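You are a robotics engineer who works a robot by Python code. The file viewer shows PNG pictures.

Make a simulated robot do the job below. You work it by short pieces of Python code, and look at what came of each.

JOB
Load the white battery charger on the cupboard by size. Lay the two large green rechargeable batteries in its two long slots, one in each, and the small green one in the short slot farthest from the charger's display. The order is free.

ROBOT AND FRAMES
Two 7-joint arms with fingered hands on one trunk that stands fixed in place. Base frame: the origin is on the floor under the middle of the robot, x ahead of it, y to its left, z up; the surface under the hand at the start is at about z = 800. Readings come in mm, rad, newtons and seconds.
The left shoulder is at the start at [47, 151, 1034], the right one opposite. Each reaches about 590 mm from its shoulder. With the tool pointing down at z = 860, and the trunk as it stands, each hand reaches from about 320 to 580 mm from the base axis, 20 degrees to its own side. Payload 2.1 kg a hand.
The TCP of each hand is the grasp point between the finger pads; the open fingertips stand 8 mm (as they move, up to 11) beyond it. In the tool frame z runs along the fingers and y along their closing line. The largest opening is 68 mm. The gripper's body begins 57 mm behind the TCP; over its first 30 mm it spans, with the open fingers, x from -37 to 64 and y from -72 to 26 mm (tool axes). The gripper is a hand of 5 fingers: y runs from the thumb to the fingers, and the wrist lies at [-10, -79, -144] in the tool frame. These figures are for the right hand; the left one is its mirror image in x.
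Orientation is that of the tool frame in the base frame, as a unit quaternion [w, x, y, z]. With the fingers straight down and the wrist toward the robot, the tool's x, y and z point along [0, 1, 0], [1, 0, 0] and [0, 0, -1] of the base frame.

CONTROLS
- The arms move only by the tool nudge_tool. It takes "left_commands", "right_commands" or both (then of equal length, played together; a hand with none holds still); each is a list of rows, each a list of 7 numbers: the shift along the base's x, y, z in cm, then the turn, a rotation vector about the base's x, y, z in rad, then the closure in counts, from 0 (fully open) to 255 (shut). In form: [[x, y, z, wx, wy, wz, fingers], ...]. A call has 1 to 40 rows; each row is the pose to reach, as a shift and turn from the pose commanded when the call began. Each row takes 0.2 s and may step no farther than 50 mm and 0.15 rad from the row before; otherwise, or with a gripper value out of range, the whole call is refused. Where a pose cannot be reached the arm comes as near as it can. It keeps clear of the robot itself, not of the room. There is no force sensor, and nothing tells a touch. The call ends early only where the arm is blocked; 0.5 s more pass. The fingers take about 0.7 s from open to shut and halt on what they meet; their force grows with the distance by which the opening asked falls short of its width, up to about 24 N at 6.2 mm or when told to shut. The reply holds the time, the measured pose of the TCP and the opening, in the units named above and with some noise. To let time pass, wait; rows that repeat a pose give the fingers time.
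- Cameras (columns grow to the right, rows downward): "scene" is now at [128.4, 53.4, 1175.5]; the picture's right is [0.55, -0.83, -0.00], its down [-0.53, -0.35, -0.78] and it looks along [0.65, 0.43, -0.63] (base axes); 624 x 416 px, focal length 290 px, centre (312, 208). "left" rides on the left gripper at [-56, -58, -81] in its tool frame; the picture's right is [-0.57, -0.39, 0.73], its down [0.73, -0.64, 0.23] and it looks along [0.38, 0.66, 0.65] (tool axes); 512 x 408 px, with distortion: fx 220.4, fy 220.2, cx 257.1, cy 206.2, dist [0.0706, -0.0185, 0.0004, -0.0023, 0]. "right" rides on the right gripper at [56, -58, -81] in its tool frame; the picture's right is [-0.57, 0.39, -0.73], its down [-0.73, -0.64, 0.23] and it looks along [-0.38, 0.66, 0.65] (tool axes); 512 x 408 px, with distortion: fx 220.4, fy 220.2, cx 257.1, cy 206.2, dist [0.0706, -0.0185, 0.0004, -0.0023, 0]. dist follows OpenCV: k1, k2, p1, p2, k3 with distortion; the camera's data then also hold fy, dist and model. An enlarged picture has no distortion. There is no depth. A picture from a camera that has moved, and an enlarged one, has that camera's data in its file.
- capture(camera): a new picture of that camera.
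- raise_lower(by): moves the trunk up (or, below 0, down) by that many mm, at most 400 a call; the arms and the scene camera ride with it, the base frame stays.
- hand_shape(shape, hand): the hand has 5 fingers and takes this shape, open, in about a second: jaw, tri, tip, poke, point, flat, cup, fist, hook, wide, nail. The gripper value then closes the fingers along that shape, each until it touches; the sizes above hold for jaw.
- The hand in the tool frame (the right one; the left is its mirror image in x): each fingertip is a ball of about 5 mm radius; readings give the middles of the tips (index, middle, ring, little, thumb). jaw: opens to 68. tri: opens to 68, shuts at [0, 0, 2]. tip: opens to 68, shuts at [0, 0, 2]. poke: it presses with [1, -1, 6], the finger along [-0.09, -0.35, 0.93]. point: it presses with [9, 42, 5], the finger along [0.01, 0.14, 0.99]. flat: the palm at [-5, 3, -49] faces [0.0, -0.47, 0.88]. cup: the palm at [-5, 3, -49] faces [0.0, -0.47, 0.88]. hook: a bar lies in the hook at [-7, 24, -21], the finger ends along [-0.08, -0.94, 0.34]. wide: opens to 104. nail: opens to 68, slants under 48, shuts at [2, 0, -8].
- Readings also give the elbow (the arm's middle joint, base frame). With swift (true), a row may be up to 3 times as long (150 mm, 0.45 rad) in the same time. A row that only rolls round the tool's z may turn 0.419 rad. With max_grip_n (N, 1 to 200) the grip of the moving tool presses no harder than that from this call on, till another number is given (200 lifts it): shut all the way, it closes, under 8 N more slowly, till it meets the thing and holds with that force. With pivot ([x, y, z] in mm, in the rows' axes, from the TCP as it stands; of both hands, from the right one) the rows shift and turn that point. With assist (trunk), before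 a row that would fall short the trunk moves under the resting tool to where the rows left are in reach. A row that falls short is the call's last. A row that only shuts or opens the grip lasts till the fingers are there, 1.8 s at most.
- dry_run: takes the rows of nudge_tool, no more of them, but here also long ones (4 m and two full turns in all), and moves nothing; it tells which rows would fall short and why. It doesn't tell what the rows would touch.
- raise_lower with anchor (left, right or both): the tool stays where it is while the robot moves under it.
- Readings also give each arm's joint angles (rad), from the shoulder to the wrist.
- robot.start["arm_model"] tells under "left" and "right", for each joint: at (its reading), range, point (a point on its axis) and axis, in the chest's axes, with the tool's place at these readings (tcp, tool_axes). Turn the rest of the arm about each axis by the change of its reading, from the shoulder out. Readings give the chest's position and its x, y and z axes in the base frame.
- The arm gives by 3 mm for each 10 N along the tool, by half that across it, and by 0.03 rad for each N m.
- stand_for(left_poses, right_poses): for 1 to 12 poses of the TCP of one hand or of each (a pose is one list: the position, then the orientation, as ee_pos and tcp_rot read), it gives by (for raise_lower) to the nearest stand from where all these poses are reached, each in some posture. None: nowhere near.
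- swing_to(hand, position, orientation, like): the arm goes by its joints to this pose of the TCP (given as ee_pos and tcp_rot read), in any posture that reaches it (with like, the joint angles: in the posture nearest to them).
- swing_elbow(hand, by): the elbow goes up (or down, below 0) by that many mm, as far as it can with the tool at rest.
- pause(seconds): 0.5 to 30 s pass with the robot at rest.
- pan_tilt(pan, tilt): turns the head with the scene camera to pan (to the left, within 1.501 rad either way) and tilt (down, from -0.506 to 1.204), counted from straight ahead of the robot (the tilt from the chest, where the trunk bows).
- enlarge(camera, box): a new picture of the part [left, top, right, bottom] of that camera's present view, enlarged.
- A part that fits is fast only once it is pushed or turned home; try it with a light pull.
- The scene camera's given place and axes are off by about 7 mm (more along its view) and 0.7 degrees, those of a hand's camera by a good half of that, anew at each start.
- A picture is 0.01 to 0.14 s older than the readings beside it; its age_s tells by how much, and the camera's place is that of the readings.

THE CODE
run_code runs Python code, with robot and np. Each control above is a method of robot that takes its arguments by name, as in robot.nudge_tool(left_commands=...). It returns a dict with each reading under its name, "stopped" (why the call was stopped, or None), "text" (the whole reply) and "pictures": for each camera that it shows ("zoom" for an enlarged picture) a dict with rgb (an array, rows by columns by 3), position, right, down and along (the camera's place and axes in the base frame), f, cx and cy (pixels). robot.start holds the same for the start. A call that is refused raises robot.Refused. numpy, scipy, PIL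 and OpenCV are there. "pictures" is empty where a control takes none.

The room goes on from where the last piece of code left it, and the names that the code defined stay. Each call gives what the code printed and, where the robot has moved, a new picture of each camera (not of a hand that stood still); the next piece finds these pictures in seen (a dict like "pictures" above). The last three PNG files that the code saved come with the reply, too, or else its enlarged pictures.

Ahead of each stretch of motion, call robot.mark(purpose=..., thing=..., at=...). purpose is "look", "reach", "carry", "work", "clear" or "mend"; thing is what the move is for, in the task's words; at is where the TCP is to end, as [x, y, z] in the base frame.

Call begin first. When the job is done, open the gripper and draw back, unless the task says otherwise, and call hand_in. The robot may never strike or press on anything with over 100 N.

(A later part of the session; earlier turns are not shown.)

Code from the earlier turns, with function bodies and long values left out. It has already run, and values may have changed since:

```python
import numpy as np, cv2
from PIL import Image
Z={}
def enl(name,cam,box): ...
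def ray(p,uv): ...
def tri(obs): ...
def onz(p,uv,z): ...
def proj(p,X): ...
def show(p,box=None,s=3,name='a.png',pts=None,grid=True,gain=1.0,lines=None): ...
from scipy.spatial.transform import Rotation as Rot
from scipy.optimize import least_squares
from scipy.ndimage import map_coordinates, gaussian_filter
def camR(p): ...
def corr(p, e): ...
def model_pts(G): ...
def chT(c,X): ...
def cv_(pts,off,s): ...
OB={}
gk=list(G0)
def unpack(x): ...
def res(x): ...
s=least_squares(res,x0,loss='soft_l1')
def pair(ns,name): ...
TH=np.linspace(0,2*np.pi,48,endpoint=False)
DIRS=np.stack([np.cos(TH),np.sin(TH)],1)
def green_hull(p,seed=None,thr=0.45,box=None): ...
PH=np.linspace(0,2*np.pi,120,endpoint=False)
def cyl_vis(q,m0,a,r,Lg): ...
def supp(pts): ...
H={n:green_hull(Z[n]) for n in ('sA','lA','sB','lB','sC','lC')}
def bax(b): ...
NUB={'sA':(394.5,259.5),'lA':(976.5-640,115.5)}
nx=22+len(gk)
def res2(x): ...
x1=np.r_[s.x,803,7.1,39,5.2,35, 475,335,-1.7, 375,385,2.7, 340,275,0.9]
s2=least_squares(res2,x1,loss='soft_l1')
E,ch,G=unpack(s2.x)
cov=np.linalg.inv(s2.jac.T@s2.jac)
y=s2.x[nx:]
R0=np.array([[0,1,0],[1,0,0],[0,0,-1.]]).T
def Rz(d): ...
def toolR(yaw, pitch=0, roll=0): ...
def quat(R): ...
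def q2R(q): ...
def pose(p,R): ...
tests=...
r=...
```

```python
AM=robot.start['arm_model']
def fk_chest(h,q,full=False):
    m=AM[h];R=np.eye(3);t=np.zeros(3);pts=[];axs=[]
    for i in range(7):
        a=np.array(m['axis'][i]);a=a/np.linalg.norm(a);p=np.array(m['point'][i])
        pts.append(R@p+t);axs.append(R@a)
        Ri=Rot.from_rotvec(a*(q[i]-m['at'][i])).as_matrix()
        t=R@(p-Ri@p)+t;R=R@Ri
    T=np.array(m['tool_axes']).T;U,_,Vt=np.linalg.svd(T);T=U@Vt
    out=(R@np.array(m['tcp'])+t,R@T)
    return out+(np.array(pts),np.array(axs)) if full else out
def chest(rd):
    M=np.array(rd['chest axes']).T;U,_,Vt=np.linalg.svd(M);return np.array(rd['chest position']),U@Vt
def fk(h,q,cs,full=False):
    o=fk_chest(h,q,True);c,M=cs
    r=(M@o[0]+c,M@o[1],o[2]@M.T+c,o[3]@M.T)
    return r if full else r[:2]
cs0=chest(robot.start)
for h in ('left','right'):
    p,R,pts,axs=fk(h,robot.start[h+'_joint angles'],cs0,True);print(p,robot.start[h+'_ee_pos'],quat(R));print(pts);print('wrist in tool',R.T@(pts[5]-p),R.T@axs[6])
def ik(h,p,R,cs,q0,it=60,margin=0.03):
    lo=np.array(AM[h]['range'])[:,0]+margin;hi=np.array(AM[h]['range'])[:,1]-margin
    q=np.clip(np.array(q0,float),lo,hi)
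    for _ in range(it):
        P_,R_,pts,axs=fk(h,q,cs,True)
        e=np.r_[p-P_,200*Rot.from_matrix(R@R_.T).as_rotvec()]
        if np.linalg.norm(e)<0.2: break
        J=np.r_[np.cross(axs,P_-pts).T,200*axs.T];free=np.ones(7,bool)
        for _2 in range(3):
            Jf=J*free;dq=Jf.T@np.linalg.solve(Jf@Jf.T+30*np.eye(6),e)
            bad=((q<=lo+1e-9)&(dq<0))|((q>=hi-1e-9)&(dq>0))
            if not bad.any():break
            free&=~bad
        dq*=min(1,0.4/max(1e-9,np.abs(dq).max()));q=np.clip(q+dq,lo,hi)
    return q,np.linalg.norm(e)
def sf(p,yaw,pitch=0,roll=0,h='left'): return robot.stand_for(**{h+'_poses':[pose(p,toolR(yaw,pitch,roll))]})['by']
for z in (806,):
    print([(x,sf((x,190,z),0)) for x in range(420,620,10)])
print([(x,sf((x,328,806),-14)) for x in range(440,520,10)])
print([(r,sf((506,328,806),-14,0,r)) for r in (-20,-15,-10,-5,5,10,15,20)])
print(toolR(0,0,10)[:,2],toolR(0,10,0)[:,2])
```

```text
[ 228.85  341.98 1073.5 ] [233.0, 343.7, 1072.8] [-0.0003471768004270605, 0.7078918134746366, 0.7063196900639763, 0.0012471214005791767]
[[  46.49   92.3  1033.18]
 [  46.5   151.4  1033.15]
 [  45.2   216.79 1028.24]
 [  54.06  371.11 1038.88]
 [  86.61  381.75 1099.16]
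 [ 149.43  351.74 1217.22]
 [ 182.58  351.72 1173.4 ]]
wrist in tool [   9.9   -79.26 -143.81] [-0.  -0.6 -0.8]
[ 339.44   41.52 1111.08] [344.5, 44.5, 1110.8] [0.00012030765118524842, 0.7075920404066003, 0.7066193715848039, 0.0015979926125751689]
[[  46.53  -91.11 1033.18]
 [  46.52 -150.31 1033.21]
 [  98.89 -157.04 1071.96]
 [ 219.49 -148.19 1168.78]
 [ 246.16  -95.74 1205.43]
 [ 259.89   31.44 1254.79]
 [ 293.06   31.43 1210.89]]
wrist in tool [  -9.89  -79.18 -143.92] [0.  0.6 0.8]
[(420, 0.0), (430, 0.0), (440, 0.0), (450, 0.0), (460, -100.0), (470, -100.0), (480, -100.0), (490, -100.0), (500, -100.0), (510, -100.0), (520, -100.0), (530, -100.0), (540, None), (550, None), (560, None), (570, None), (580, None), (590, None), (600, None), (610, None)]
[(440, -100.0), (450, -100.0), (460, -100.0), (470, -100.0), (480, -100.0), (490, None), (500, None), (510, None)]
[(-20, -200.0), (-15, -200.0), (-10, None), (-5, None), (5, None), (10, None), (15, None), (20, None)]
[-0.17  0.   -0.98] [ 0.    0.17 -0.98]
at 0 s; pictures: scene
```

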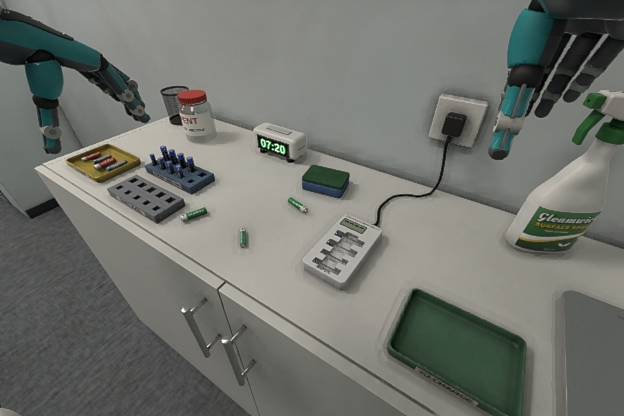

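```python
def row_to(p0,R0_,p,R,g):
    return [float(v) for v in np.r_[(np.array(p)-p0)/10,Rot.from_matrix(R@R0_.T).as_rotvec(),g]]
pL=np.array(robot.start['left_ee_pos']);RL=q2R(robot.start['left_tcp_rot'])
for k,(p,yaw,pi,ro) in {'A':((506,328,806),-14,0,0),'A2':((506,328,806),-14,0,-10),'B68':((368,483,806),68,0,0),'C133':((376,359,805),133.5,0,0),'s2_180':((438,190,822),178,0,0),'far':((560,190,806),0,0,0),'far2':((600,190,806),0,0,0)}.items():
    try:
        r=robot.dry_run(left_commands=[row_to(pL,RL,p,toolR(yaw,pi,ro),100)]);print(k,r['text'])
    except Exception as e: print(k,repr(e))
print(r.keys())
```

```text
A left hand would fall short: row 1 (row 1: joint 1 at its end (1 is at the shoulder); short by 54.0 mm and 0.035 rad; the last pose is in reach with the trunk moved by -100.0 mm; with assist the robot looks for a place from which the rows are in reach)
left fingertips at the last pose, as now bent (base frame): [[541.0, 314.0, 805.0], [544.0, 325.0, 804.0], [547.0, 335.0, 807.0], [548.0, 345.0, 819.0], [467.0, 337.0, 805.0]]
A2 left hand would fall short: row 1 (row 1: joint 1, 5 at its end (1 is at the shoulder); short by 52.0 mm and 0.035 rad; the last pose is in reach with the trunk moved by -50.0 mm; with assist the robot looks for a place from which the rows are in reach)
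left fingertips at the last pose, as now bent (base frame): [[541.0, 314.0, 811.0], [544.0, 325.0, 810.0], [547.0, 335.0, 813.0], [545.0, 346.0, 825.0], [468.0, 336.0, 799.0]]
B68 every row is in reach
left fingertips at the last pose, as now bent (base frame): [[385.0, 516.0, 805.0], [375.0, 521.0, 804.0], [365.0, 525.0, 807.0], [355.0, 527.0, 819.0], [352.0, 446.0, 805.0]]
C133 left hand would fall short: row 1 (row 1: joint 1, 2 at its end (1 is at the shoulder); short by 15.0 mm and 0.105 rad; another posture of the arm reaches the last pose; with assist the robot looks for a place from which the rows are in reach)
left fingertips at the last pose, as now bent (base frame): [[352.0, 389.0, 804.0], [343.0, 382.0, 803.0], [335.0, 374.0, 806.0], [329.0, 366.0, 818.0], [402.0, 330.0, 804.0]]
s2_180 left hand would fall short: row 1 (row 1: joint 1, 2 at its end (1 is at the shoulder); short by 104.0 mm and 0.89 rad; no clear posture reaches the last pose from here; it does with the tool turned by [-0.017, -0.524, 0.0] rad about the base axes; with assist the robot looks for a place from which the rows are in reach)
left fingertips at the last pose, as now bent (base frame): [[399.0, 195.0, 821.0], [398.0, 184.0, 820.0], [397.0, 173.0, 823.0], [399.0, 163.0, 835.0], [476.0, 188.0, 821.0]]
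far left hand would fall short: row 1 (row 1: joint 1, 2 at its end (1 is at the shoulder); short by 78.0 mm and 0.0 rad; the last pose is in reach with the trunk moved by -100.0 mm; with assist the robot looks for a place from which the rows are in reach)
left fingertips at the last pose, as now bent (base frame): [[597.0, 185.0, 805.0], [598.0, 196.0, 804.0], [598.0, 207.0, 807.0], [596.0, 217.0, 819.0], [520.0, 189.0, 805.0]]
far2 left hand would fall short: row 1 (row 1: joint 1, 2 at its end (1 is at the shoulder); short by 116.0 mm and 0.0 rad; no clear posture reaches the last pose from here; with assist the robot looks for a place from which the rows are in reach)
left fingertips at the last pose, as now bent (base frame): [[637.0, 185.0, 805.0], [638.0, 196.0, 804.0], [638.0, 207.0, 807.0], [636.0, 217.0, 819.0], [560.0, 189.0, 805.0]]
dict_keys(['stopped', 'text', 'left hand would fall short', 'left fingertips at the last pose, as now bent (base frame)', 'pictures'])
at 0 s; pictures: scene
```

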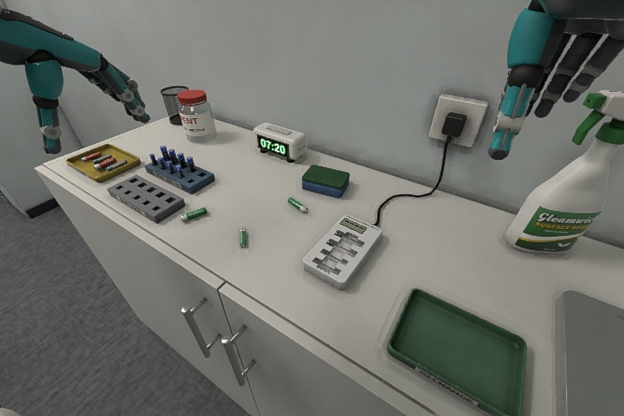

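```python
import re,time
def dr(p,yaw,pi=0,ro=0,h='left',rd=None):
    rd=rd or robot.start
    r=robot.dry_run(**{h+'_commands':[row_to(np.array(rd[h+'_ee_pos']),q2R(rd[h+'_tcp_rot']),p,toolR(yaw,pi,ro),100)]})
    t=r['text'].split('\n')[0]
    if 'every row' in t: return 'ok'
    m=re.search(r'trunk moved by (-?[\d.]+)',t)
    if m: return 'T'+m.group(1)
    if 'another posture' in t: return 'posture'
    return 'no'
t0=time.time()
for z in (806,750,700):
    print(z,[(x,dr((x,140,z),0)) for x in range(490,640,10)])
print(time.time()-t0)
print([(y,dr((368,483,806),y)) for y in range(-130,180,15)])
print([(y,dr((438,190,822),y)) for y in range(-180,180,15)])
print([(y,dr((438,190,822),y,h='right')) for y in range(-180,180,15)])
```

```text
806 [(490, 'posture'), (500, 'posture'), (510, 'posture'), (520, 'posture'), (530, 'posture'), (540, 'posture'), (550, 'T-50.0'), (560, 'T-100.0'), (570, 'no'), (580, 'no'), (590, 'no'), (600, 'no'), (610, 'no'), (620, 'no'), (630, 'no')]
750 [(490, 'posture'), (500, 'posture'), (510, 'posture'), (520, 'posture'), (530, 'T-100.0'), (540, 'T-150.0'), (550, 'T-100.0'), (560, 'T-100.0'), (570, 'T-150.0'), (580, 'T-200.0'), (590, 'no'), (600, 'no'), (610, 'no'), (620, 'no'), (630, 'no')]
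700 [(490, 'posture'), (500, 'posture'), (510, 'T-100.0'), (520, 'T-100.0'), (530, 'T-150.0'), (540, 'T-150.0'), (550, 'T-200.0'), (560, 'T-150.0'), (570, 'T-150.0'), (580, 'T-200.0'), (590, 'T-250.0'), (600, 'no'), (610, 'no'), (620, 'no'), (630, 'no')]
27.011412382125854
[(-130, 'no'), (-115, 'no'), (-100, 'no'), (-85, 'no'), (-70, 'no'), (-55, 'no'), (-40, 'no'), (-25, 'no'), (-10, 'T-100.0'), (5, 'ok'), (20, 'ok'), (35, 'ok'), (50, 'ok'), (65, 'ok'), (80, 'ok'), (95, 'posture'), (110, 'T-50.0'), (125, 'no'), (140, 'no'), (155, 'no'), (170, 'no')]
[(-180, 'no'), (-165, 'no'), (-150, 'no'), (-135, 'no'), (-120, 'no'), (-105, 'T-100.0'), (-90, 'posture'), (-75, 'posture'), (-60, 'posture'), (-45, 'ok'), (-30, 'ok'), (-15, 'ok'), (0, 'ok'), (15, 'ok'), (30, 'ok'), (45, 'posture'), (60, 'posture'), (75, 'posture'), (90, 'posture'), (105, 'posture'), (120, 'T-50.0'), (135, 'no'), (150, 'no'), (165, 'no')]
[(-180, 'no'), (-165, 'no'), (-150, 'no'), (-135, 'no'), (-120, 'no'), (-105, 'no'), (-90, 'no'), (-75, 'no'), (-60, 'no'), (-45, 'no'), (-30, 'no'), (-15, 'no'), (0, 'no'), (15, 'no'), (30, 'no'), (45, 'no'), (60, 'no'), (75, 'no'), (90, 'no'), (105, 'no'), (120, 'no'), (135, 'no'), (150, 'no'), (165, 'no')]
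at 0 s; pictures: scene
```

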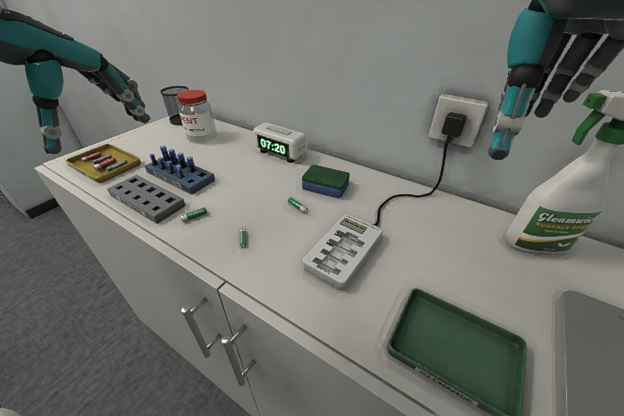

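```python
qs=corr(robot.start['pictures']['scene'],E['s'])
for n,uv in {'edge1':(222,281),'edge2':(35,167),'bottle':(530,250),'sponge_near':(338,197),'sponge_left':(302,189),'clock':(293,163),'holder':(157,223),'holder2':(185,207),'blue':(191,194),'wall':(420,183)}.items(): print(n,onz(qs,uv,800))
robot.mark(purpose='reach',thing='large green rechargeable battery',at=[506,328,807])
r=robot.raise_lower(by=-100);print(r['text'])
r=robot.hand_shape(shape='tip',hand='left');print(r['text']);rd=r
```

```text
edge1 [290.15 324.83 800.  ]
edge2 [276.86 967.48 800.  ]
bottle [637.68 -83.13 800.  ]
sponge_near [585.23 278.21 800.  ]
sponge_left [566.42 360.7  800.  ]
clock [647.41 444.55 800.  ]
holder [317.06 532.16 800.  ]
holder2 [379.22 527.48 800.  ]
blue [415.99 553.86 800.  ]
wall [738.05 144.76 800.  ]
time: 1.8
left_ee_pos: [232.5, 344.1, 971.8]
left_tcp_rot: [0.0, 0.707, 0.707, -0.001]
left_opening: 67.8
left_shape: jaw
left_fingertips: [[-3.7, 38.1, 1.6], [7.5, 38.9, 3.0], [18.6, 38.9, 0.5], [27.5, 36.4, -12.6], [-0.5, -38.6, 0.9]]
left_joint angles: [-0.394, 1.47, 1.698, 1.888, 1.691, -2.023, 0.241]
left_elbow: [60.9, 371.9, 940.1]
right_ee_pos: [343.6, 44.0, 1010.1]
right_tcp_rot: [0.001, 0.708, 0.707, -0.001]
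right_opening: 67.6
right_shape: jaw
right_fingertips: [[3.7, 38.6, 2.3], [-6.6, 38.6, 2.8], [-18.0, 38.3, 0.0], [-27.5, 36.9, -12.1], [-0.2, -39.2, 1.3]]
right_joint angles: [2.407, 0.113, -1.307, 1.436, -1.607, 1.833, -1.822]
right_elbow: [226.0, -149.5, 1071.6]
trunk travel left (down, up): [-175.0, 729.0]
chest position: [46.1, 2.2, 936.2]
chest axes: [[0.9819, -0.0004, -0.1892], [0.0, 1.0, -0.0022], [0.1892, 0.0021, 0.9819]]
head pan, tilt: [0.585, 0.679]
time: 2.7
left_ee_pos: [233.0, 344.2, 973.0]
left_tcp_rot: [0.0, 0.707, 0.707, -0.001]
left_opening: 65.3
left_shape: tip
left_fingertips: [[0.1, 38.1, 2.7], [5.3, -2.6, -29.7], [16.8, -5.1, -34.5], [24.0, -6.0, -35.5], [-0.5, -38.6, 0.9]]
left_joint angles: [-0.394, 1.468, 1.696, 1.89, 1.691, -2.021, 0.241]
left_elbow: [60.9, 371.9, 940.1]
right_ee_pos: [343.8, 44.2, 1009.9]
right_tcp_rot: [0.0, 0.708, 0.707, -0.002]
right_opening: 67.6
right_shape: jaw
right_fingertips: [[3.7, 38.6, 2.3], [-6.6, 38.6, 2.8], [-18.0, 38.3, 0.0], [-27.5, 36.9, -12.1], [-0.2, -39.2, 1.3]]
right_joint angles: [2.407, 0.112, -1.307, 1.435, -1.606, 1.833, -1.822]
right_elbow: [226.0, -149.5, 1071.6]
trunk travel left (down, up): [-175.0, 729.0]
chest position: [46.3, 2.3, 936.2]
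chest axes: [[0.9819, -0.0004, -0.1894], [0.0, 1.0, -0.0022], [0.1894, 0.0022, 0.9819]]
head pan, tilt: [0.585, 0.679]
at 3 s; pictures: scene, right, left
```

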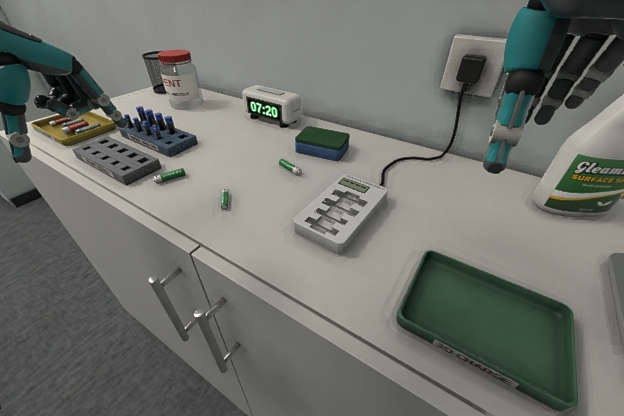

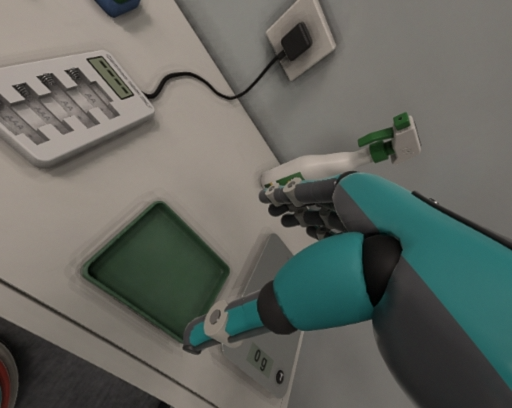

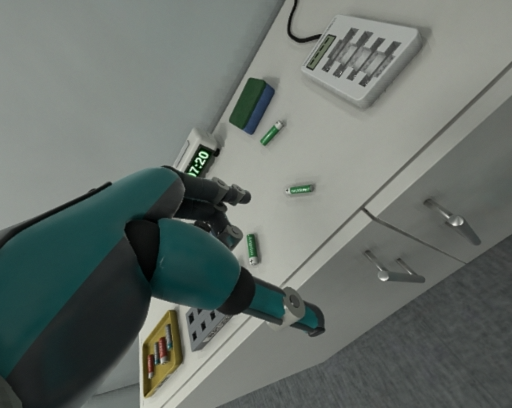

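```python
cs1=chest(rd)
EDG=[]
for i in (1,2,3,4):
    EDG+=[(f'{i}sf',f'{i}sn'),(f'{i}pf',f'{i}pn'),(f'{i}sf',f'{i}csf'),(f'{i}cpf',f'{i}pf'),(f'{i}sn',f'{i}csn'),(f'{i}cpn',f'{i}pn')]
for i in (1,2,3): EDG+=[(f'{i}csn',f'{i+1}csf'),(f'{i}cpn',f'{i+1}cpf')]
EDG+=[('1csf','1cso'),('1cso','1cpo'),('1cpo','1cpf'),('4csn','4cso'),('4cso','4cpo'),('4cpo','4cpn')]
def find_edges(p,q,c,G,rad=4,mask=None,minn=2.0):
    g=gaussian_filter(p['rgb'].astype(np.float32).mean(2),0.8);P=model_pts(G);out=[];h,w=g.shape
    for a,b in EDG:
        A,B=proj(q,chT(c,np.array([P[a],P[b]])));L=np.linalg.norm(B-A)
        if L<8: continue
        t=(B-A)/L;n=np.array([-t[1],t[0]]);ss=np.arange(-rad,rad+.01,0.25)
        for f in ((0.3,0.7) if L<60 else (0.2,0.5,0.8)):
            m=A+(B-A)*f
            if not(8<m[0]<w-8 and 8<m[1]<h-8): continue
            if mask is not None and mask(m): continue
            al=np.linspace(-1,1,7)*min(6,L*0.14)
            pts=m+ss[:,None,None]*n+al[None,:,None]*t-0.5
            pr=map_coordinates(g,[pts[...,1],pts[...,0]],order=1).mean(1);d=np.abs(pr[4:]-pr[:-4]);k=np.argmax(d)
            if k in(0,len(d)-1) or d[k]<minn: continue
            lo=max(0,k-4);wg=np.clip(d[lo:k+5]-0.6*d[k],0,None);s_=(ss[2:-2][lo:k+5]*wg).sum()/wg.sum()
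            out.append((a,b,m+s_*n))
    return out
def draw_ch(q,c,G):
    P=model_pts(G);return [list(proj(q,chT(c,np.array([P[a],P[b]])))-0.5) for a,b in EDG]
def box_at(cam,pts,pad=1.25,p=None,minw=None):
    p=p or robot.capture(camera=cam)['pictures'][cam]
    uv=proj(corr(p,E[cam[0]]),pts);lo,hi=uv.min(0),uv.max(0);c=(lo+hi)/2;h,w=p['rgb'].shape[:2]
    bw=max((hi-lo)[0]*pad,(hi-lo)[1]*pad*w/h,minw or w/7);bw=min(bw,w);bh=bw*h/w
    l=np.clip(c[0]-bw/2,0,w-bw);t=np.clip(c[1]-bh/2,0,h-bh)
    return [int(l),int(t),int(min(w,l+bw+1)),int(min(h,t+bh+1))]
def look(name,cam,pts,**k):
    z=robot.enlarge(camera=cam,box=box_at(cam,pts,**k))['pictures']['zoom'];Z[name]=z;return z
slotpts=lambda: chT(ch,np.array([[38,28,0],[38,-28,0],[-58,25,0],[-58,-25,0]]))
y=s2.x[nx:];zt,rA,LgA,rB,LgB=y[:5];BB={b:y[5+3*j:8+3*j] for j,b in enumerate('ABC')}
def bpts(b):
    m=np.array([BB[b][0],BB[b][1],zt+7]);return np.array([m-bax(BB[b])*8,m+bax(BB[b])*58])
for cam in ('scene','left','right'): look(cam[0]+'ch1',cam,slotpts(),pad=1.1)
for cam in ('scene','left'):
    for b in 'ABC': look(cam[0]+b+'1',cam,bpts(b))
for n,f in (('sch1','a.png'),('lch1','b.png'),('rch1','c.png')):
    q=corr(Z[n],E[n[0]]);show(Z[n],s=2,name=f,lines=draw_ch(q,ch,G))
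```

```text
at 3 s; pictures: a.png, b.png, c.png
```

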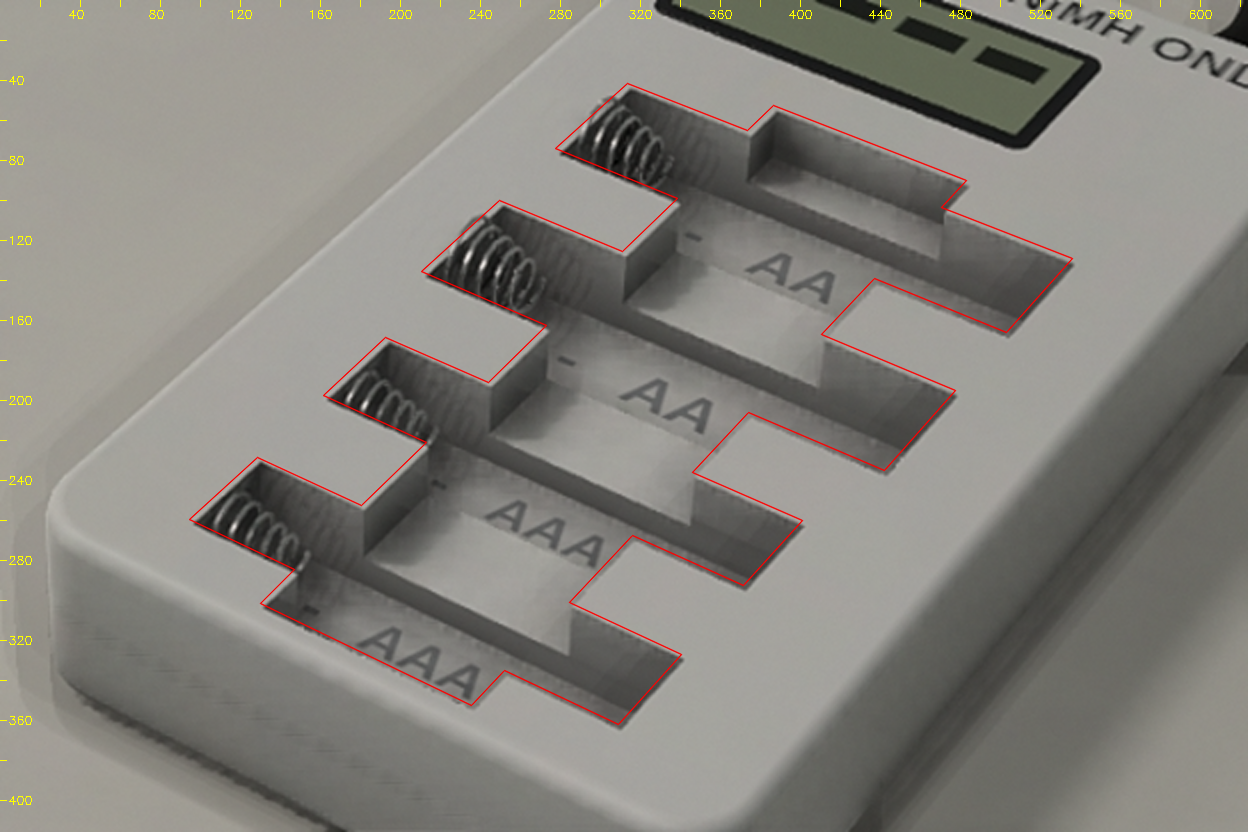

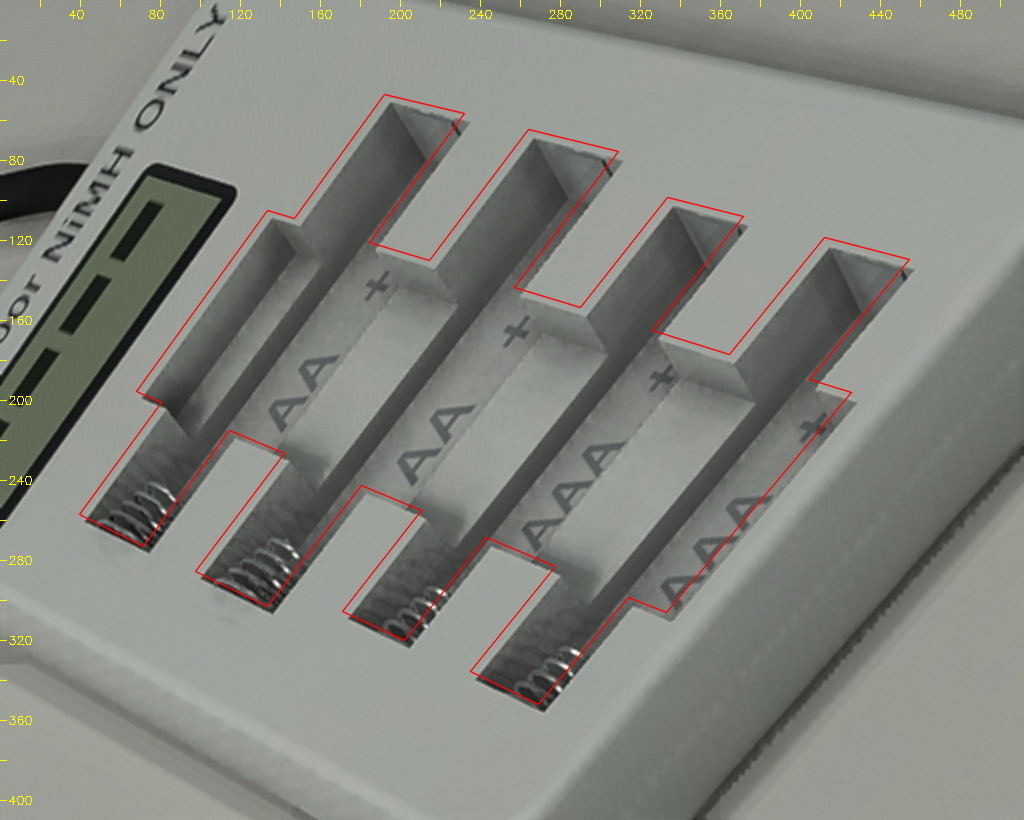

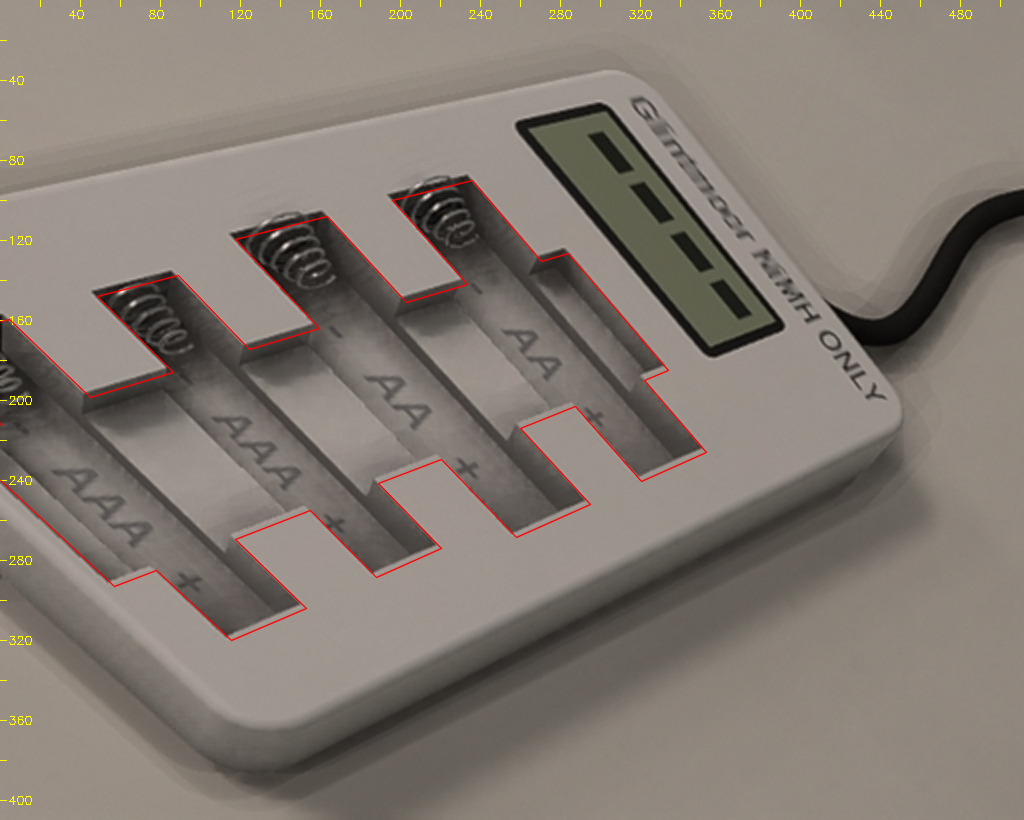

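```python
OBS=[]  # dict(n,cam,st,kind,...)
for n in OB: OBS.append(dict(n=n,cam=n[0],st=n[0]+'0',kind='pt',ob=OB[n],ce=0))
for n in H: OBS.append(dict(n=n,cam=n[0],st=n[0]+'0',kind='hull',b=n[1],h=supp(H[n])))
def shift_search(p,q,c,G,R=14):
    g=gaussian_filter(p['rgb'].astype(np.float32).mean(2),1.0);gy,gx=np.gradient(g);P=model_pts(G);pts=[];ns=[]
    for a,b in EDG:
        A,B=proj(q,chT(c,np.array([P[a],P[b]])));t=(B-A)/np.linalg.norm(B-A)
        for f in np.linspace(.15,.85,6): pts.append(A+(B-A)*f-0.5);ns.append([-t[1],t[0]])
    pts=np.array(pts);ns=np.array(ns);best=(0,0,0)
    for du in range(-R,R+1):
        for dv in range(-R,R+1):
            cc=[pts[:,1]+dv,pts[:,0]+du];v=np.minimum(np.abs(map_coordinates(gx,cc,order=1)*ns[:,0]+map_coordinates(gy,cc,order=1)*ns[:,1]),10).sum()
            if v>best[0]:best=(v,du,dv)
    return best[1:]
def add_ch(n,st,ce=0,c=None,mask=None,R=14,rad=3):
    c=ch if c is None else c
    q=corr(Z[n],E[n[0]]);du,dv=shift_search(Z[n],q,c,G,R);q['cx']+=du;q['cy']+=dv
    e=find_edges(Z[n],q,c,G,rad=rad,mask=mask);print(n,'shift',du,dv,'edges',len(e))
    OBS[:]=[o for o in OBS if not(o['n']==n and o['kind']=='edge')]
    OBS.append(dict(n=n,cam=n[0],st=st,kind='edge',e=e,ce=ce));return e
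def add_b(n,st,b,**k):
    H[n]=green_hull(Z[n],**k);OBS[:]=[o for o in OBS if not(o['n']==n and o['kind']=='hull')]
    OBS.append(dict(n=n,cam=n[0],st=st,kind='hull',b=b,h=supp(H[n])))
for n in ('sch1','lch1','rch1'): add_ch(n,n[0]+'1')
for n in ('s3','l2','r1'): add_ch(n,n[0]+'0')
for c_ in 'sl':
    for b in 'ABC': add_b(c_+b+'1',c_+'1',b)
ST={};CH={0:ch.copy()};BP=dict(zt=zt,rA=rA,LgA=LgA,rB=rB,LgB=LgB)
def BA(verbose=True):
    global E,G,ch
    sts=sorted({o['st'] for o in OBS});bs=sorted({o['b'] for o in OBS if o['kind']=='hull'});ces=sorted(CH)
    parts=[('E',k,np.array(E[k])) for k in 'slr']+[('ST',k,ST.get(k,np.zeros(6))) for k in sts]+[('CH',k,np.array(CH[k])[[0,1,3]]) for k in ces]+[('zc',0,np.array([CH[0][2]]))]+[('G',k,np.array([G[k]])) for k in gk]+[('BP',k,np.array([BP[k]])) for k in BP]+[('BB',k,np.array(BB[k])) for k in bs]
    idx={};i=0
    for a,k,v in parts: idx[a,k]=slice(i,i+len(v));i+=len(v)
    x0=np.concatenate([v for _,_,v in parts])
    def blocks(x,which=None):
        g=lambda a,k:x[idx[a,k]];G_={k:g('G',k)[0] for k in gk};P=model_pts(G_);out=[]
        for j,o in enumerate(OBS):
            if which is not None and j not in which: out.append(None);continue
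            q=corr(Z[o['n']],g('E',o['cam'])+g('ST',o['st']))
            if o['kind']=='hull':
                bb=g('BB',o['b']);k='B' if o['b'][0]=='C' else 'A';rr=g('BP','r'+k)[0]
                out.append((supp(cyl_vis(q,np.array([bb[0],bb[1],g('BP','zt')[0]+rr]),bax(bb),rr,g('BP','Lg'+k)[0]))-o['h'])/2.0)
                continue
            c=g('CH',o['ce']);c=[c[0],c[1],g('zc',0)[0],c[2]]
            if o['kind']=='pt':
                ks=list(o['ob']);out.append(((proj(q,chT(c,np.array([P[k] for k in ks])))-np.array([o['ob'][k] for k in ks]))/1.2).ravel())
            else:
                A=proj(q,chT(c,np.array([P[e[0]] for e in o['e']])));B=proj(q,chT(c,np.array([P[e[1]] for e in o['e']])));M=np.array([e[2] for e in o['e']])
                t=B-A;t/=np.linalg.norm(t,axis=1)[:,None];out.append((t[:,0]*(M-A)[:,1]-t[:,1]*(M-A)[:,0])/0.6)
        pr=[g('E','s')/np.array([3.5,3.5,5.5,7,7,7]),g('E','l')/np.array([2,2,3,4,4,4]),g('E','r')/np.array([2,2,3,4,4,4])]
        pr+=[g('ST',k)/np.array([.25,.25,.25,1.2,1.2,1.2]) for k in sts]
        return out,np.concatenate(pr)
    rob=lambda r:r/np.sqrt(np.sqrt(1+(r/1.5)**2))
    def f(x):
        o,p=blocks(x);return np.concatenate([rob(v) for v in o]+[p])
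    s=least_squares(f,x0,x_scale='jac',max_nfev=15,ftol=1e-5);x=s.x;g=lambda a,k:x[idx[a,k]].copy()
    sd=np.sqrt(np.diag(np.linalg.pinv(s.jac.T@s.jac)))
    E={k:g('E',k) for k in 'slr'};G={k:float(g('G',k)[0]) for k in gk}
    for k in sts: ST[k]=g('ST',k)
    for k in ces: c=g('CH',k);CH[k]=np.array([c[0],c[1],g('zc',0)[0],c[2]])
    ch=CH[ces[-1]]
    for k in BP: BP[k]=float(g('BP',k)[0])
    for k in bs: BB[k]=g('BB',k)
    if verbose:
        print('E',E,'sd l',sd[idx['E','l']]);print('CH',{k:(v[:3],round(np.degrees(v[3]),2)) for k,v in CH.items()},sd[idx['CH',ces[-1]]],sd[idx['zc',0]])
        print({k:round(v,2) for k,v in G.items()});print({k:round(v,2) for k,v in BP.items()},sd[idx['BP','zt']])
        for k in bs: print(k,BB[k][:2],round(np.degrees(BB[k][2]),1),sd[idx['BB',k]])
        o,p=blocks(x);print({ob['n']:round(float(np.sqrt(np.mean(v**2))),1) for ob,v in zip(OBS,o)});print({k:round(float(np.abs(v/np.array([.25,.25,.25,1.2,1.2,1.2])).max()),1) for k,v in ST.items()})
t0=time.time();BA();print(time.time()-t0)
for i in range(3):
    r=robot.capture(camera='left');print(r['pictures']['left']['position'],r['pictures']['left']['along']*1000,r.get('left_ee_pos'))
```

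```text
sch1 shift 1 3 edges 86
lch1 shift 3 4 edges 90
rch1 shift -3 -2 edges 68
s3 shift 0 0 edges 75
l2 shift 0 1 edges 88
r1 shift -1 0 edges 67
E {'s': array([ 1.82, -6.84, -6.01, -5.23,  7.64, -2.54]), 'l': array([ 1.56,  2.24, -2.13, -4.45, -0.94, -3.18]), 'r': array([-0.03, -0.55,  4.48, -8.96,  0.45, -1.  ])} sd l [1.42 1.45 1.83 2.06 1.47 1.96]
CH {0: (array([437.99, 191.14, 822.89]), np.float64(-1.69))} [1.78 1.51 0.  ] [1.84]
{'u1': 26.42, 'u3': -24.43, 'u4': -47.37, 'wA': 15.06, 'wB': 11.39, 'LA': 54.76, 'LB': 48.78, 'vB': -0.0, 'c0': 11.93, 'c1': -11.98, 'co1': 5.78, 'co4': 5.79, 'dc': 6.15, 'dA': 9.73, 'dB': 9.72}
{'zt': 800.98, 'rA': 6.78, 'LgA': 38.11, 'rB': 4.96, 'LgB': 34.09} [1.88]
A [511.39 354.02] -104.2 [1.96 1.66 0.01]
B [389.61 474.11] 158.8 [1.91 1.69 0.01]
C [359.6  344.68] 43.7 [1.77 1.52 0.  ]
{'s3': 0.2, 'l5': 0.4, 'r2': 0.6, 'l2': 0.2, 'r1': 0.3, 'sA': 1.5, 'lA': 0.5, 'sB': 0.8, 'lB': 0.6, 'sC': 0.4, 'lC': 0.9, 'sch1': 0.2, 'lch1': 0.1, 'rch1': 0.2, 'sA1': 1.6, 'sB1': 0.5, 'sC1': 0.5, 'lA1': 0.5, 'lB1': 0.6, 'lC1': 0.5}
{'l0': 0.5, 'l1': 0.5, 'r0': 0.7, 'r1': 1.1, 's0': 0.3, 's1': 0.3}
9.097743034362793
[ 174.1  289.6 1053.2] [ 662.2  376.  -648.2] None
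[ 174.1  289.6 1053.2] [ 662.2  376.  -648.2] None
[ 174.1  289.6 1053.2] [ 662.2  376.  -648.2] None
at 3 s; pictures: none, as the robot has not moved
```

```python
rng=np.random.default_rng(0)
LO,HI=np.array(AM['left']['range']).T
def off_now(rd): 
    p,R=fk('left',rd['left_joint angles'],chest(rd));return np.array(rd['left_ee_pos'])-p
print(off_now(rd))
def sols(p,R,cs,n=60):
    out=[]
    for _ in range(n):
        q,e=ik('left',np.array(p,float)-np.array([3,1,-1]),R,cs,rng.uniform(LO,HI),it=50)
        if e<0.5:
            el=fk('left',q,cs,True)[2][3];out.append((min((q-LO).min(),(HI-q).min()),q,el))
    return out
def bc(b,L=None):
    L=L or (44.5 if b[0]=='C' else 50.3);r=5.2 if b[0]=='C' else 7.05
    return np.r_[BB[b][:2],BP['zt']+r]+bax(BB[b])*L/2
for k,(p,yaw,pi,ro) in {'A':(bc('A'),-14,0,-10),'s1':((464,190,825),-2,0,-12),'s4':((391,192,822),-2,0,12),'B':(bc('B'),69,0,0),'C':(bc('C'),133.7,0,0),'s2r':((438,191,825),178,0,20)}.items():
    so=sols(p,toolR(yaw,pi,ro),cs1);so=[s_ for s_ in so if s_[1][0]>0 and s_[2][2]>880];so.sort(key=lambda s_:(np.sign(s_[1][5]),s_[2][2]));print(k,p,len(so))
    for m,q,el in so[::max(1,len(so)//8)]: print('   ',round(m,2),q,el.round())
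```

```text
[ 2.71  2.17 -1.96]
A [505.23 329.64 808.03] 19
    0.83 [ 1.33  0.79 -0.45  0.86  1.16 -1.18 -0.5 ] [219. 298. 887.]
    0.4 [ 2.04  0.92 -2.17  0.86  2.4  -0.68 -0.63] [209. 312. 961.]
    0.06 [ 2.16  0.85 -2.5   0.86  2.76 -0.62 -0.79] [214. 304. 975.]
    0.23 [ 2.1   0.27  2.34  0.86 -1.55 -0.99 -1.5 ] [261. 228. 986.]
    0.37 [ 1.32  0.78 -0.42  0.86 -2.    1.19  2.64] [220. 297. 886.]
    0.12 [1.59 0.18 1.18 0.86 2.74 1.45 1.97] [272. 213. 907.]
    0.55 [1.84 0.15 1.73 0.86 2.2  1.28 1.75] [274. 208. 947.]
    0.23 [ 2.1   0.89 -2.34  0.86 -0.57  0.64  2.44] [211. 309. 968.]
    0.04 [2.16 0.34 2.52 0.86 1.39 0.89 1.65] [255. 238. 993.]
    0.03 [2.17 0.35 2.53 0.86 1.38 0.89 1.65] [254. 239. 994.]
s1 (464, 190, 825) 15
    0.68 [ 1.52  1.01 -1.18  1.83  0.9  -1.15  0.81] [196. 324. 910.]
    0.5 [ 2.19  0.99 -2.06  1.83  1.03 -0.84  1.08] [192. 322. 980.]
    0.44 [ 2.24  0.98 -2.12  1.83  1.03 -0.81  1.1 ] [192. 320. 986.]
    0.25 [ 2.37  0.92 -2.31  1.83  1.05 -0.72  1.17] [ 192.  314. 1003.]
    0.03 [ 2.51 -0.37  2.54  1.83 -1.06 -0.69 -1.79] [ 229.   86. 1060.]
    0.63 [ 1.55  1.02 -1.23  1.83 -2.24  1.14 -2.31] [196. 325. 914.]
    0.67 [ 1.74  1.04 -1.47  1.83 -2.19  1.05 -2.24] [194. 327. 933.]
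    0.68 [ 1.89  1.04 -1.67  1.83 -2.17  0.99 -2.19] [193. 327. 948.]
    0.22 [ 2.39  0.91 -2.35  1.83 -2.09  0.7  -1.96] [ 192.  312. 1007.]
    0.11 [ 2.46  0.86 -2.46  1.83 -2.08  0.64 -1.9 ] [ 193.  306. 1018.]
    0.07 [ 2.48  0.84 -2.49  1.83 -2.08  0.62 -1.88] [ 193.  304. 1022.]
    0.03 [ 2.51  0.82 -2.54  1.83 -2.08  0.59 -1.85] [ 193.  301. 1027.]
    0.03 [ 2.51  0.82 -2.54  1.83 -2.08  0.59 -1.85] [ 193.  301. 1027.]
    0.03 [ 2.51 -0.37  2.53  1.83  2.08  0.69  1.36] [ 230.   86. 1060.]
    0.03 [ 2.51 -0.37  2.54  1.83  2.08  0.69  1.35] [ 229.   86. 1060.]
s4 (391, 192, 822) 10
    0.29 [ 1.34  0.95 -0.8   1.89  1.15 -1.72  0.69] [199. 318. 891.]
    0.55 [ 1.76  1.07 -1.36  1.89  1.33 -1.46  0.78] [189. 331. 938.]
    0.62 [ 2.14  1.07 -1.84  1.89  1.45 -1.27  0.81] [183. 330. 974.]
    0.26 [ 2.49  0.96 -2.31  1.89  1.59 -1.04  0.83] [ 178.  319. 1014.]
    0.2 [ 2.53  0.94 -2.36  1.89  1.62 -1.01  0.82] [ 177.  317. 1020.]
    0.27 [ 1.31  0.93 -0.76  1.89 -2.01  1.74 -2.46] [200. 316. 887.]
    0.28 [ 1.33  0.94 -0.78  1.89 -2.    1.72 -2.45] [199. 317. 890.]
    0.51 [ 1.68  1.06 -1.26  1.89 -1.84  1.5  -2.37] [190. 330. 931.]
    0.38 [ 2.4   1.   -2.18  1.89 -1.59  1.11 -2.31] [ 179.  324. 1002.]
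    0.28 [ 2.47  0.97 -2.28  1.89 -1.56  1.06 -2.31] [ 178.  320. 1012.]
B [366.16 483.19 808.03] 28
    0.42 [ 0.96  1.14 -0.22  1.24  0.52 -1.59  0.85] [147. 347. 881.]
    0.62 [ 1.56  1.36 -1.22  1.24  0.91 -1.39  1.08] [131. 360. 928.]
    0.03 [ 2.53  1.28 -2.53  1.24  1.22 -1.16  1.21] [131. 356. 972.]
    0.35 [ 1.01  1.21 -0.37  1.24 -2.52  1.55 -2.22] [141. 352. 892.]
    0.03 [1.52 0.25 1.17 1.24 2.06 1.27 2.97] [265. 227. 895.]
    0.05 [1.57 0.23 1.23 1.24 2.   1.23 2.95] [267. 224. 903.]
    0.11 [1.71 0.19 1.41 1.24 1.82 1.08 2.89] [272. 218. 927.]
    0.08 [ 2.51  1.29 -2.48  1.24 -1.93  1.17 -1.93] [131. 357. 969.]
    0.06 [2.14 0.25 1.97 1.24 1.16 0.62 2.94] [ 257.  227. 1001.]
    0.04 [ 2.53  0.54  2.52  1.24 -0.37  0.41 -2.39] [ 205.  275. 1044.]
C [375.69 360.04 806.18] 17
    0.12 [ 1.44  0.01  0.83  1.08 -1.56 -1.89  1.27] [275. 172. 881.]
    0.24 [ 1.53 -0.06  1.02  1.08 -1.75 -1.77  1.28] [279. 160. 896.]
    0.08 [ 2.24  0.75 -2.48  1.08  1.74 -1.77  2.43] [222. 289. 995.]
    0.27 [ 1.84 -0.14  1.63  1.08  0.84  1.46 -1.71] [282. 147. 949.]
    0.05 [ 2.06  0.86 -2.05  1.08 -1.68  1.95 -0.71] [218. 302. 969.]
    0.11 [ 2.23  0.76 -2.46  1.08 -1.41  1.78 -0.71] [222. 290. 993.]
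    0.04 [ 2.26  0.74 -2.53  1.08 -1.37  1.75 -0.72] [223. 287. 997.]
    0.03 [ 2.26  0.73 -2.54  1.08 -1.36  1.75 -0.72] [223. 286. 998.]
    0.11 [ 2.23  0.07  2.45  1.08 -0.05  1.27 -1.26] [ 264.  182. 1015.]
s2r (438, 191, 825) 23
    0.03 [ 1.89  0.49 -1.57  0.87  1.73 -1.98 -2.76] [265. 231. 961.]
    0.03 [ 1.9   0.49 -1.57  0.87  1.73 -1.98 -2.76] [265. 231. 961.]
    0.07 [ 2.   -0.33  1.84  0.87 -2.03 -1.83  2.58] [272. 103. 979.]
    0.12 [ 2.21 -0.2   2.44  0.87 -2.54 -1.64  2.75] [ 266.  123. 1011.]
    0.04 [ 1.86 -0.34  1.49  0.87  1.4   1.97 -0.61] [275. 101. 957.]
    0.03 [ 1.89  0.49 -1.57  0.87 -1.41  1.98  0.38] [265. 231. 961.]
    0.04 [ 1.9   0.49 -1.59  0.87 -1.4   1.97  0.38] [265. 231. 962.]
    0.18 [ 2.06  0.46 -1.98  0.87 -1.1   1.82  0.33] [262. 226. 984.]
    0.23 [ 2.11  0.43 -2.12  0.87 -0.99  1.78  0.3 ] [262. 223. 992.]
    0.03 [ 2.23  0.32 -2.54  0.87 -0.64  1.65  0.18] [ 260.  206. 1012.]
    0.04 [ 2.23 -0.17  2.53  0.87  0.53  1.62 -0.36] [ 265.  127. 1014.]
    0.03 [ 2.24 -0.17  2.54  0.87  0.52  1.62 -0.36] [ 265.  128. 1015.]
at 3 s; pictures: none, as the robot has not moved
```

```python
from scipy.spatial.transform import Slerp
CMD={'p':np.array([233.,344.,973.]),'R':toolR(0),'g':0}
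def path(wps,p0=None,R0_=None,g0=None,step=40,astep=0.13,n=None):
    # wps: list of (p,R,g[,nrows]); straight pieces
    p=CMD['p'] if p0 is None else p0;R=CMD['R'] if R0_ is None else R0_;g=CMD['g'] if g0 is None else g0;out=[]
    for w in wps:
        p1,R1,g1=np.array(w[0],float),w[1],w[2];rv=Rot.from_matrix(R1@R.T).as_rotvec()
        k=max(1,int(np.ceil(np.linalg.norm(p1-p)/step)),int(np.ceil(np.linalg.norm(rv)/astep)),w[3] if len(w)>3 else 1)
        for i in range(1,k+1):
            f=i/k;out.append((p+(p1-p)*f,Rot.from_rotvec(rv*f).as_matrix()@R,g+(g1-g)*f))
        p,R,g=p1,R1,g1
    return out
def rows(ps): return [row_to(CMD['p'],CMD['R'],p,R,int(round(g))) for p,R,g in ps]
hov=bc('A')+np.array([-8,2,42]);RA=toolR(-14.2,0,-10)
ps=path([(hov,RA,160)]);print(len(ps));print(robot.dry_run(left_commands=rows(ps))['text'])
q0=np.array(rd['left_joint angles'])
for like in ([1.8,0.9,-1.6,1.0,1.8,-0.8,-0.5],[1.5,0.9,-1.0,1.0,1.4,-1.0,-0.4]):
    q1,e=ik('left',hov-off_now(rd),RA,cs1,like);print(q1,e)
    for f in np.linspace(0,1,9):
        p,R,pts,_=fk('left',q0+(q1-q0)*f,cs1,True);print(p.round(),R[:,2],pts[3].round())
```

```text
8
every row is in reach
left fingertips at the last pose, as now bent (base frame): [[533.0, 321.0, 855.0], [491.0, 338.0, 879.0], [490.0, 350.0, 883.0], [490.0, 357.0, 885.0], [459.0, 340.0, 843.0]]
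[ 1.89  1.   -1.57  0.91  1.86 -0.94 -0.42] 0.006110384947707875
[230. 342. 975.] [ 0.  0. -1.] [ 61. 371. 937.]
[257. 350. 952.] [ 0.02 -0.17 -0.99] [ 66. 370. 920.]
[290. 350. 925.] [ 0.03 -0.32 -0.95] [ 78. 368. 904.]
[329. 342. 898.] [ 0.03 -0.43 -0.9 ] [ 97. 364. 892.]
[369. 325. 873.] [ 0.03 -0.49 -0.87] [121. 357. 887.]
[408. 306. 853.] [ 0.03 -0.48 -0.87] [147. 349. 890.]
[443. 294. 839.] [ 0.04 -0.41 -0.91] [171. 339. 903.]
[472. 299. 836.] [ 0.09 -0.27 -0.96] [190. 330. 924.]
[495. 329. 852.] [ 0.17 -0.04 -0.98] [201. 321. 952.]
[ 1.6   0.94 -0.95  0.91  1.48 -1.13 -0.4 ] 0.0023109964467082304
[230. 342. 975.] [ 0.  0. -1.] [ 61. 371. 937.]
[252. 360. 956.] [ 0.04 -0.14 -0.99] [ 63. 370. 920.]
[280. 372. 932.] [ 0.08 -0.26 -0.96] [ 73. 368. 903.]
[314. 375. 904.] [ 0.1  -0.36 -0.93] [ 89. 364. 888.]
[352. 369. 878.] [ 0.11 -0.41 -0.91] [112. 358. 879.]
[392. 355. 857.] [ 0.11 -0.41 -0.91] [138. 350. 878.]
[431. 338. 843.] [ 0.11 -0.35 -0.93] [164. 340. 885.]
[466. 327. 841.] [ 0.12 -0.23 -0.96] [189. 328. 901.]
[495. 329. 852.] [ 0.17 -0.04 -0.98] [208. 316. 925.]
at 3 s; pictures: scene
```

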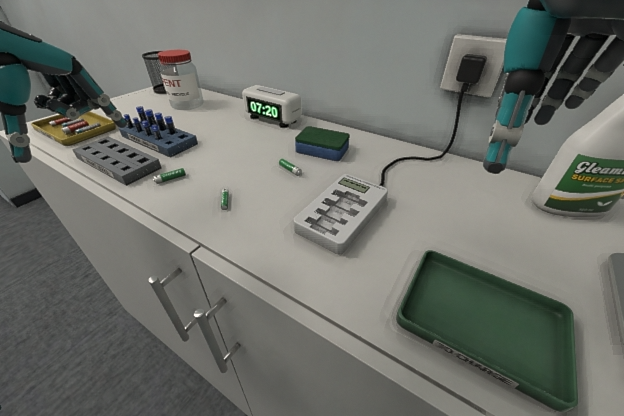

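```python
up=np.array([0,0,45.])
S1=np.array([464,190,824.]);S2=np.array([438,191,824.]);S4=np.array([391,192,822.])
seq=[(hov,RA),(bc('A'),RA),(bc('A')+up,RA),(S1+up,toolR(-2,0,-12)),(S1,toolR(-2,0,-12)),(S1+up,toolR(-2,0,-12)),(bc('C')+up,toolR(66)),(bc('C')+up,toolR(133.7)),(bc('C'),toolR(133.7)),(bc('C')+up,toolR(133.7)),(S4+up,toolR(60,0,0)),(S4,toolR(-2,0,12)),(bc('B')+up,toolR(69)),(bc('B'),toolR(69))]
r=robot.dry_run(left_commands=rows([(p,R,160) for p,R in seq]));print(r['text'])
seq=[(hov,RA),(bc('A'),RA),(bc('A')+up,RA),(S1+up,toolR(-2,0,-12)),(S1,toolR(-2,0,-12)),(S1+up,toolR(-2,0,-12)),(bc('B')+up,toolR(69)),(bc('B'),toolR(69)),(bc('B')+up,toolR(69)),((380,280,808),toolR(113)),((380,280,850),toolR(20)),((380,280,808),toolR(-67))]
r=robot.dry_run(left_commands=rows([(p,R,160) for p,R in seq]));print(r['text'])
```

```text
every row is in reach
left fingertips at the last pose, as now bent (base frame): [[379.0, 518.0, 806.0], [359.0, 482.0, 837.0], [348.0, 484.0, 842.0], [341.0, 485.0, 844.0], [351.0, 446.0, 807.0]]
every row is in reach
left fingertips at the last pose, as now bent (base frame): [[394.0, 244.0, 806.0], [384.0, 283.0, 837.0], [393.0, 290.0, 842.0], [399.0, 294.0, 844.0], [364.0, 315.0, 807.0]]
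at 3 s; pictures: scene
```

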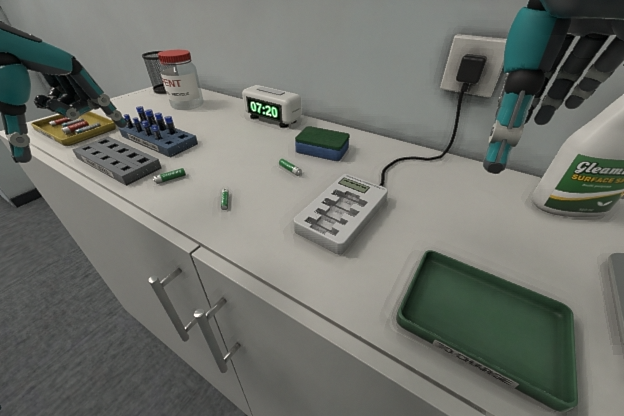

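```python
from scipy.interpolate import PchipInterpolator
def flow(wps,step=42,astep=0.135,nmin=2):
    # smooth eased path through waypoints (p,R,g)
    W=[(CMD['p'],CMD['R'],CMD['g'])]+[(np.array(w[0],float),w[1],w[2]) for w in wps]
    d=[max(np.linalg.norm(b[0]-a[0])/step,Rot.from_matrix(b[1]@a[1].T).magnitude()/astep,0.3) for a,b in zip(W[:-1],W[1:])]
    s=np.r_[0,np.cumsum(d)];Pf=PchipInterpolator(s,np.array([w[0] for w in W]));Rf=Slerp(s,Rot.from_matrix([w[1] for w in W]))
    n=max(nmin,int(np.ceil(s[-1])))
    while True:
        w=np.ones(n)
        if n>=4: w[0]=0.6;w[-1]=0.45
        if n>=7: w[-2]=0.8
        t=np.minimum(np.cumsum(w)/w.sum()*s[-1],s[-1])
        out=[(Pf(x),Rf(x).as_matrix(),np.interp(x,s,[w_[2] for w_ in W])) for x in t]
        A=[W[0]]+out
        if all(np.linalg.norm(b[0]-a[0])<48 and Rot.from_matrix(b[1]@a[1].T).magnitude()<0.147 for a,b in zip(A[:-1],A[1:])): return out
        n+=1
LOG=[]
def go(ps,**k):
    global rd
    r=robot.nudge_tool(left_commands=rows(ps),**k);rd=r;LOG.append(r)
    CMD['p'],CMD['R'],CMD['g']=np.array(ps[-1][0]),ps[-1][1],int(round(ps[-1][2]))
    print('stopped',r['stopped'],'t',r['time'],'pos',r['left_ee_pos'],'err',np.array(r['left_ee_pos'])-CMD['p'],'roterr',Rot.from_matrix(q2R(r['left_tcp_rot'])@CMD['R'].T).as_rotvec()*1e3,'open',r['left_opening'])
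    print(' tips',r['left_fingertips'][0],r['left_fingertips'][4],'q',r['left_joint angles'],'elbow',r['left_elbow'],'chest',r['chest position'])
    if r['stopped'] or 'short' in r['text']: print(r['text'])
    return r
hov=bc('A')+np.array([-6,1.5,35])
ps=flow([(hov,RA,165)]);print(len(ps))
r=go(ps)
```

```text
8
stopped None t 4.9 pos [499.5, 332.5, 842.9] err [ 0.27  1.36 -0.13] roterr [0.3  1.82 2.99] open 22.8
 tips [0.1, 16.3, 3.1] [0.2, -17.0, 2.0] q [-1.052, 2.168, 1.14, 0.904, 2.169, -0.805, -0.504] elbow [198.6, 316.6, 969.3] chest [46.4, 1.6, 935.8]
at 5 s; pictures: scene, left
```

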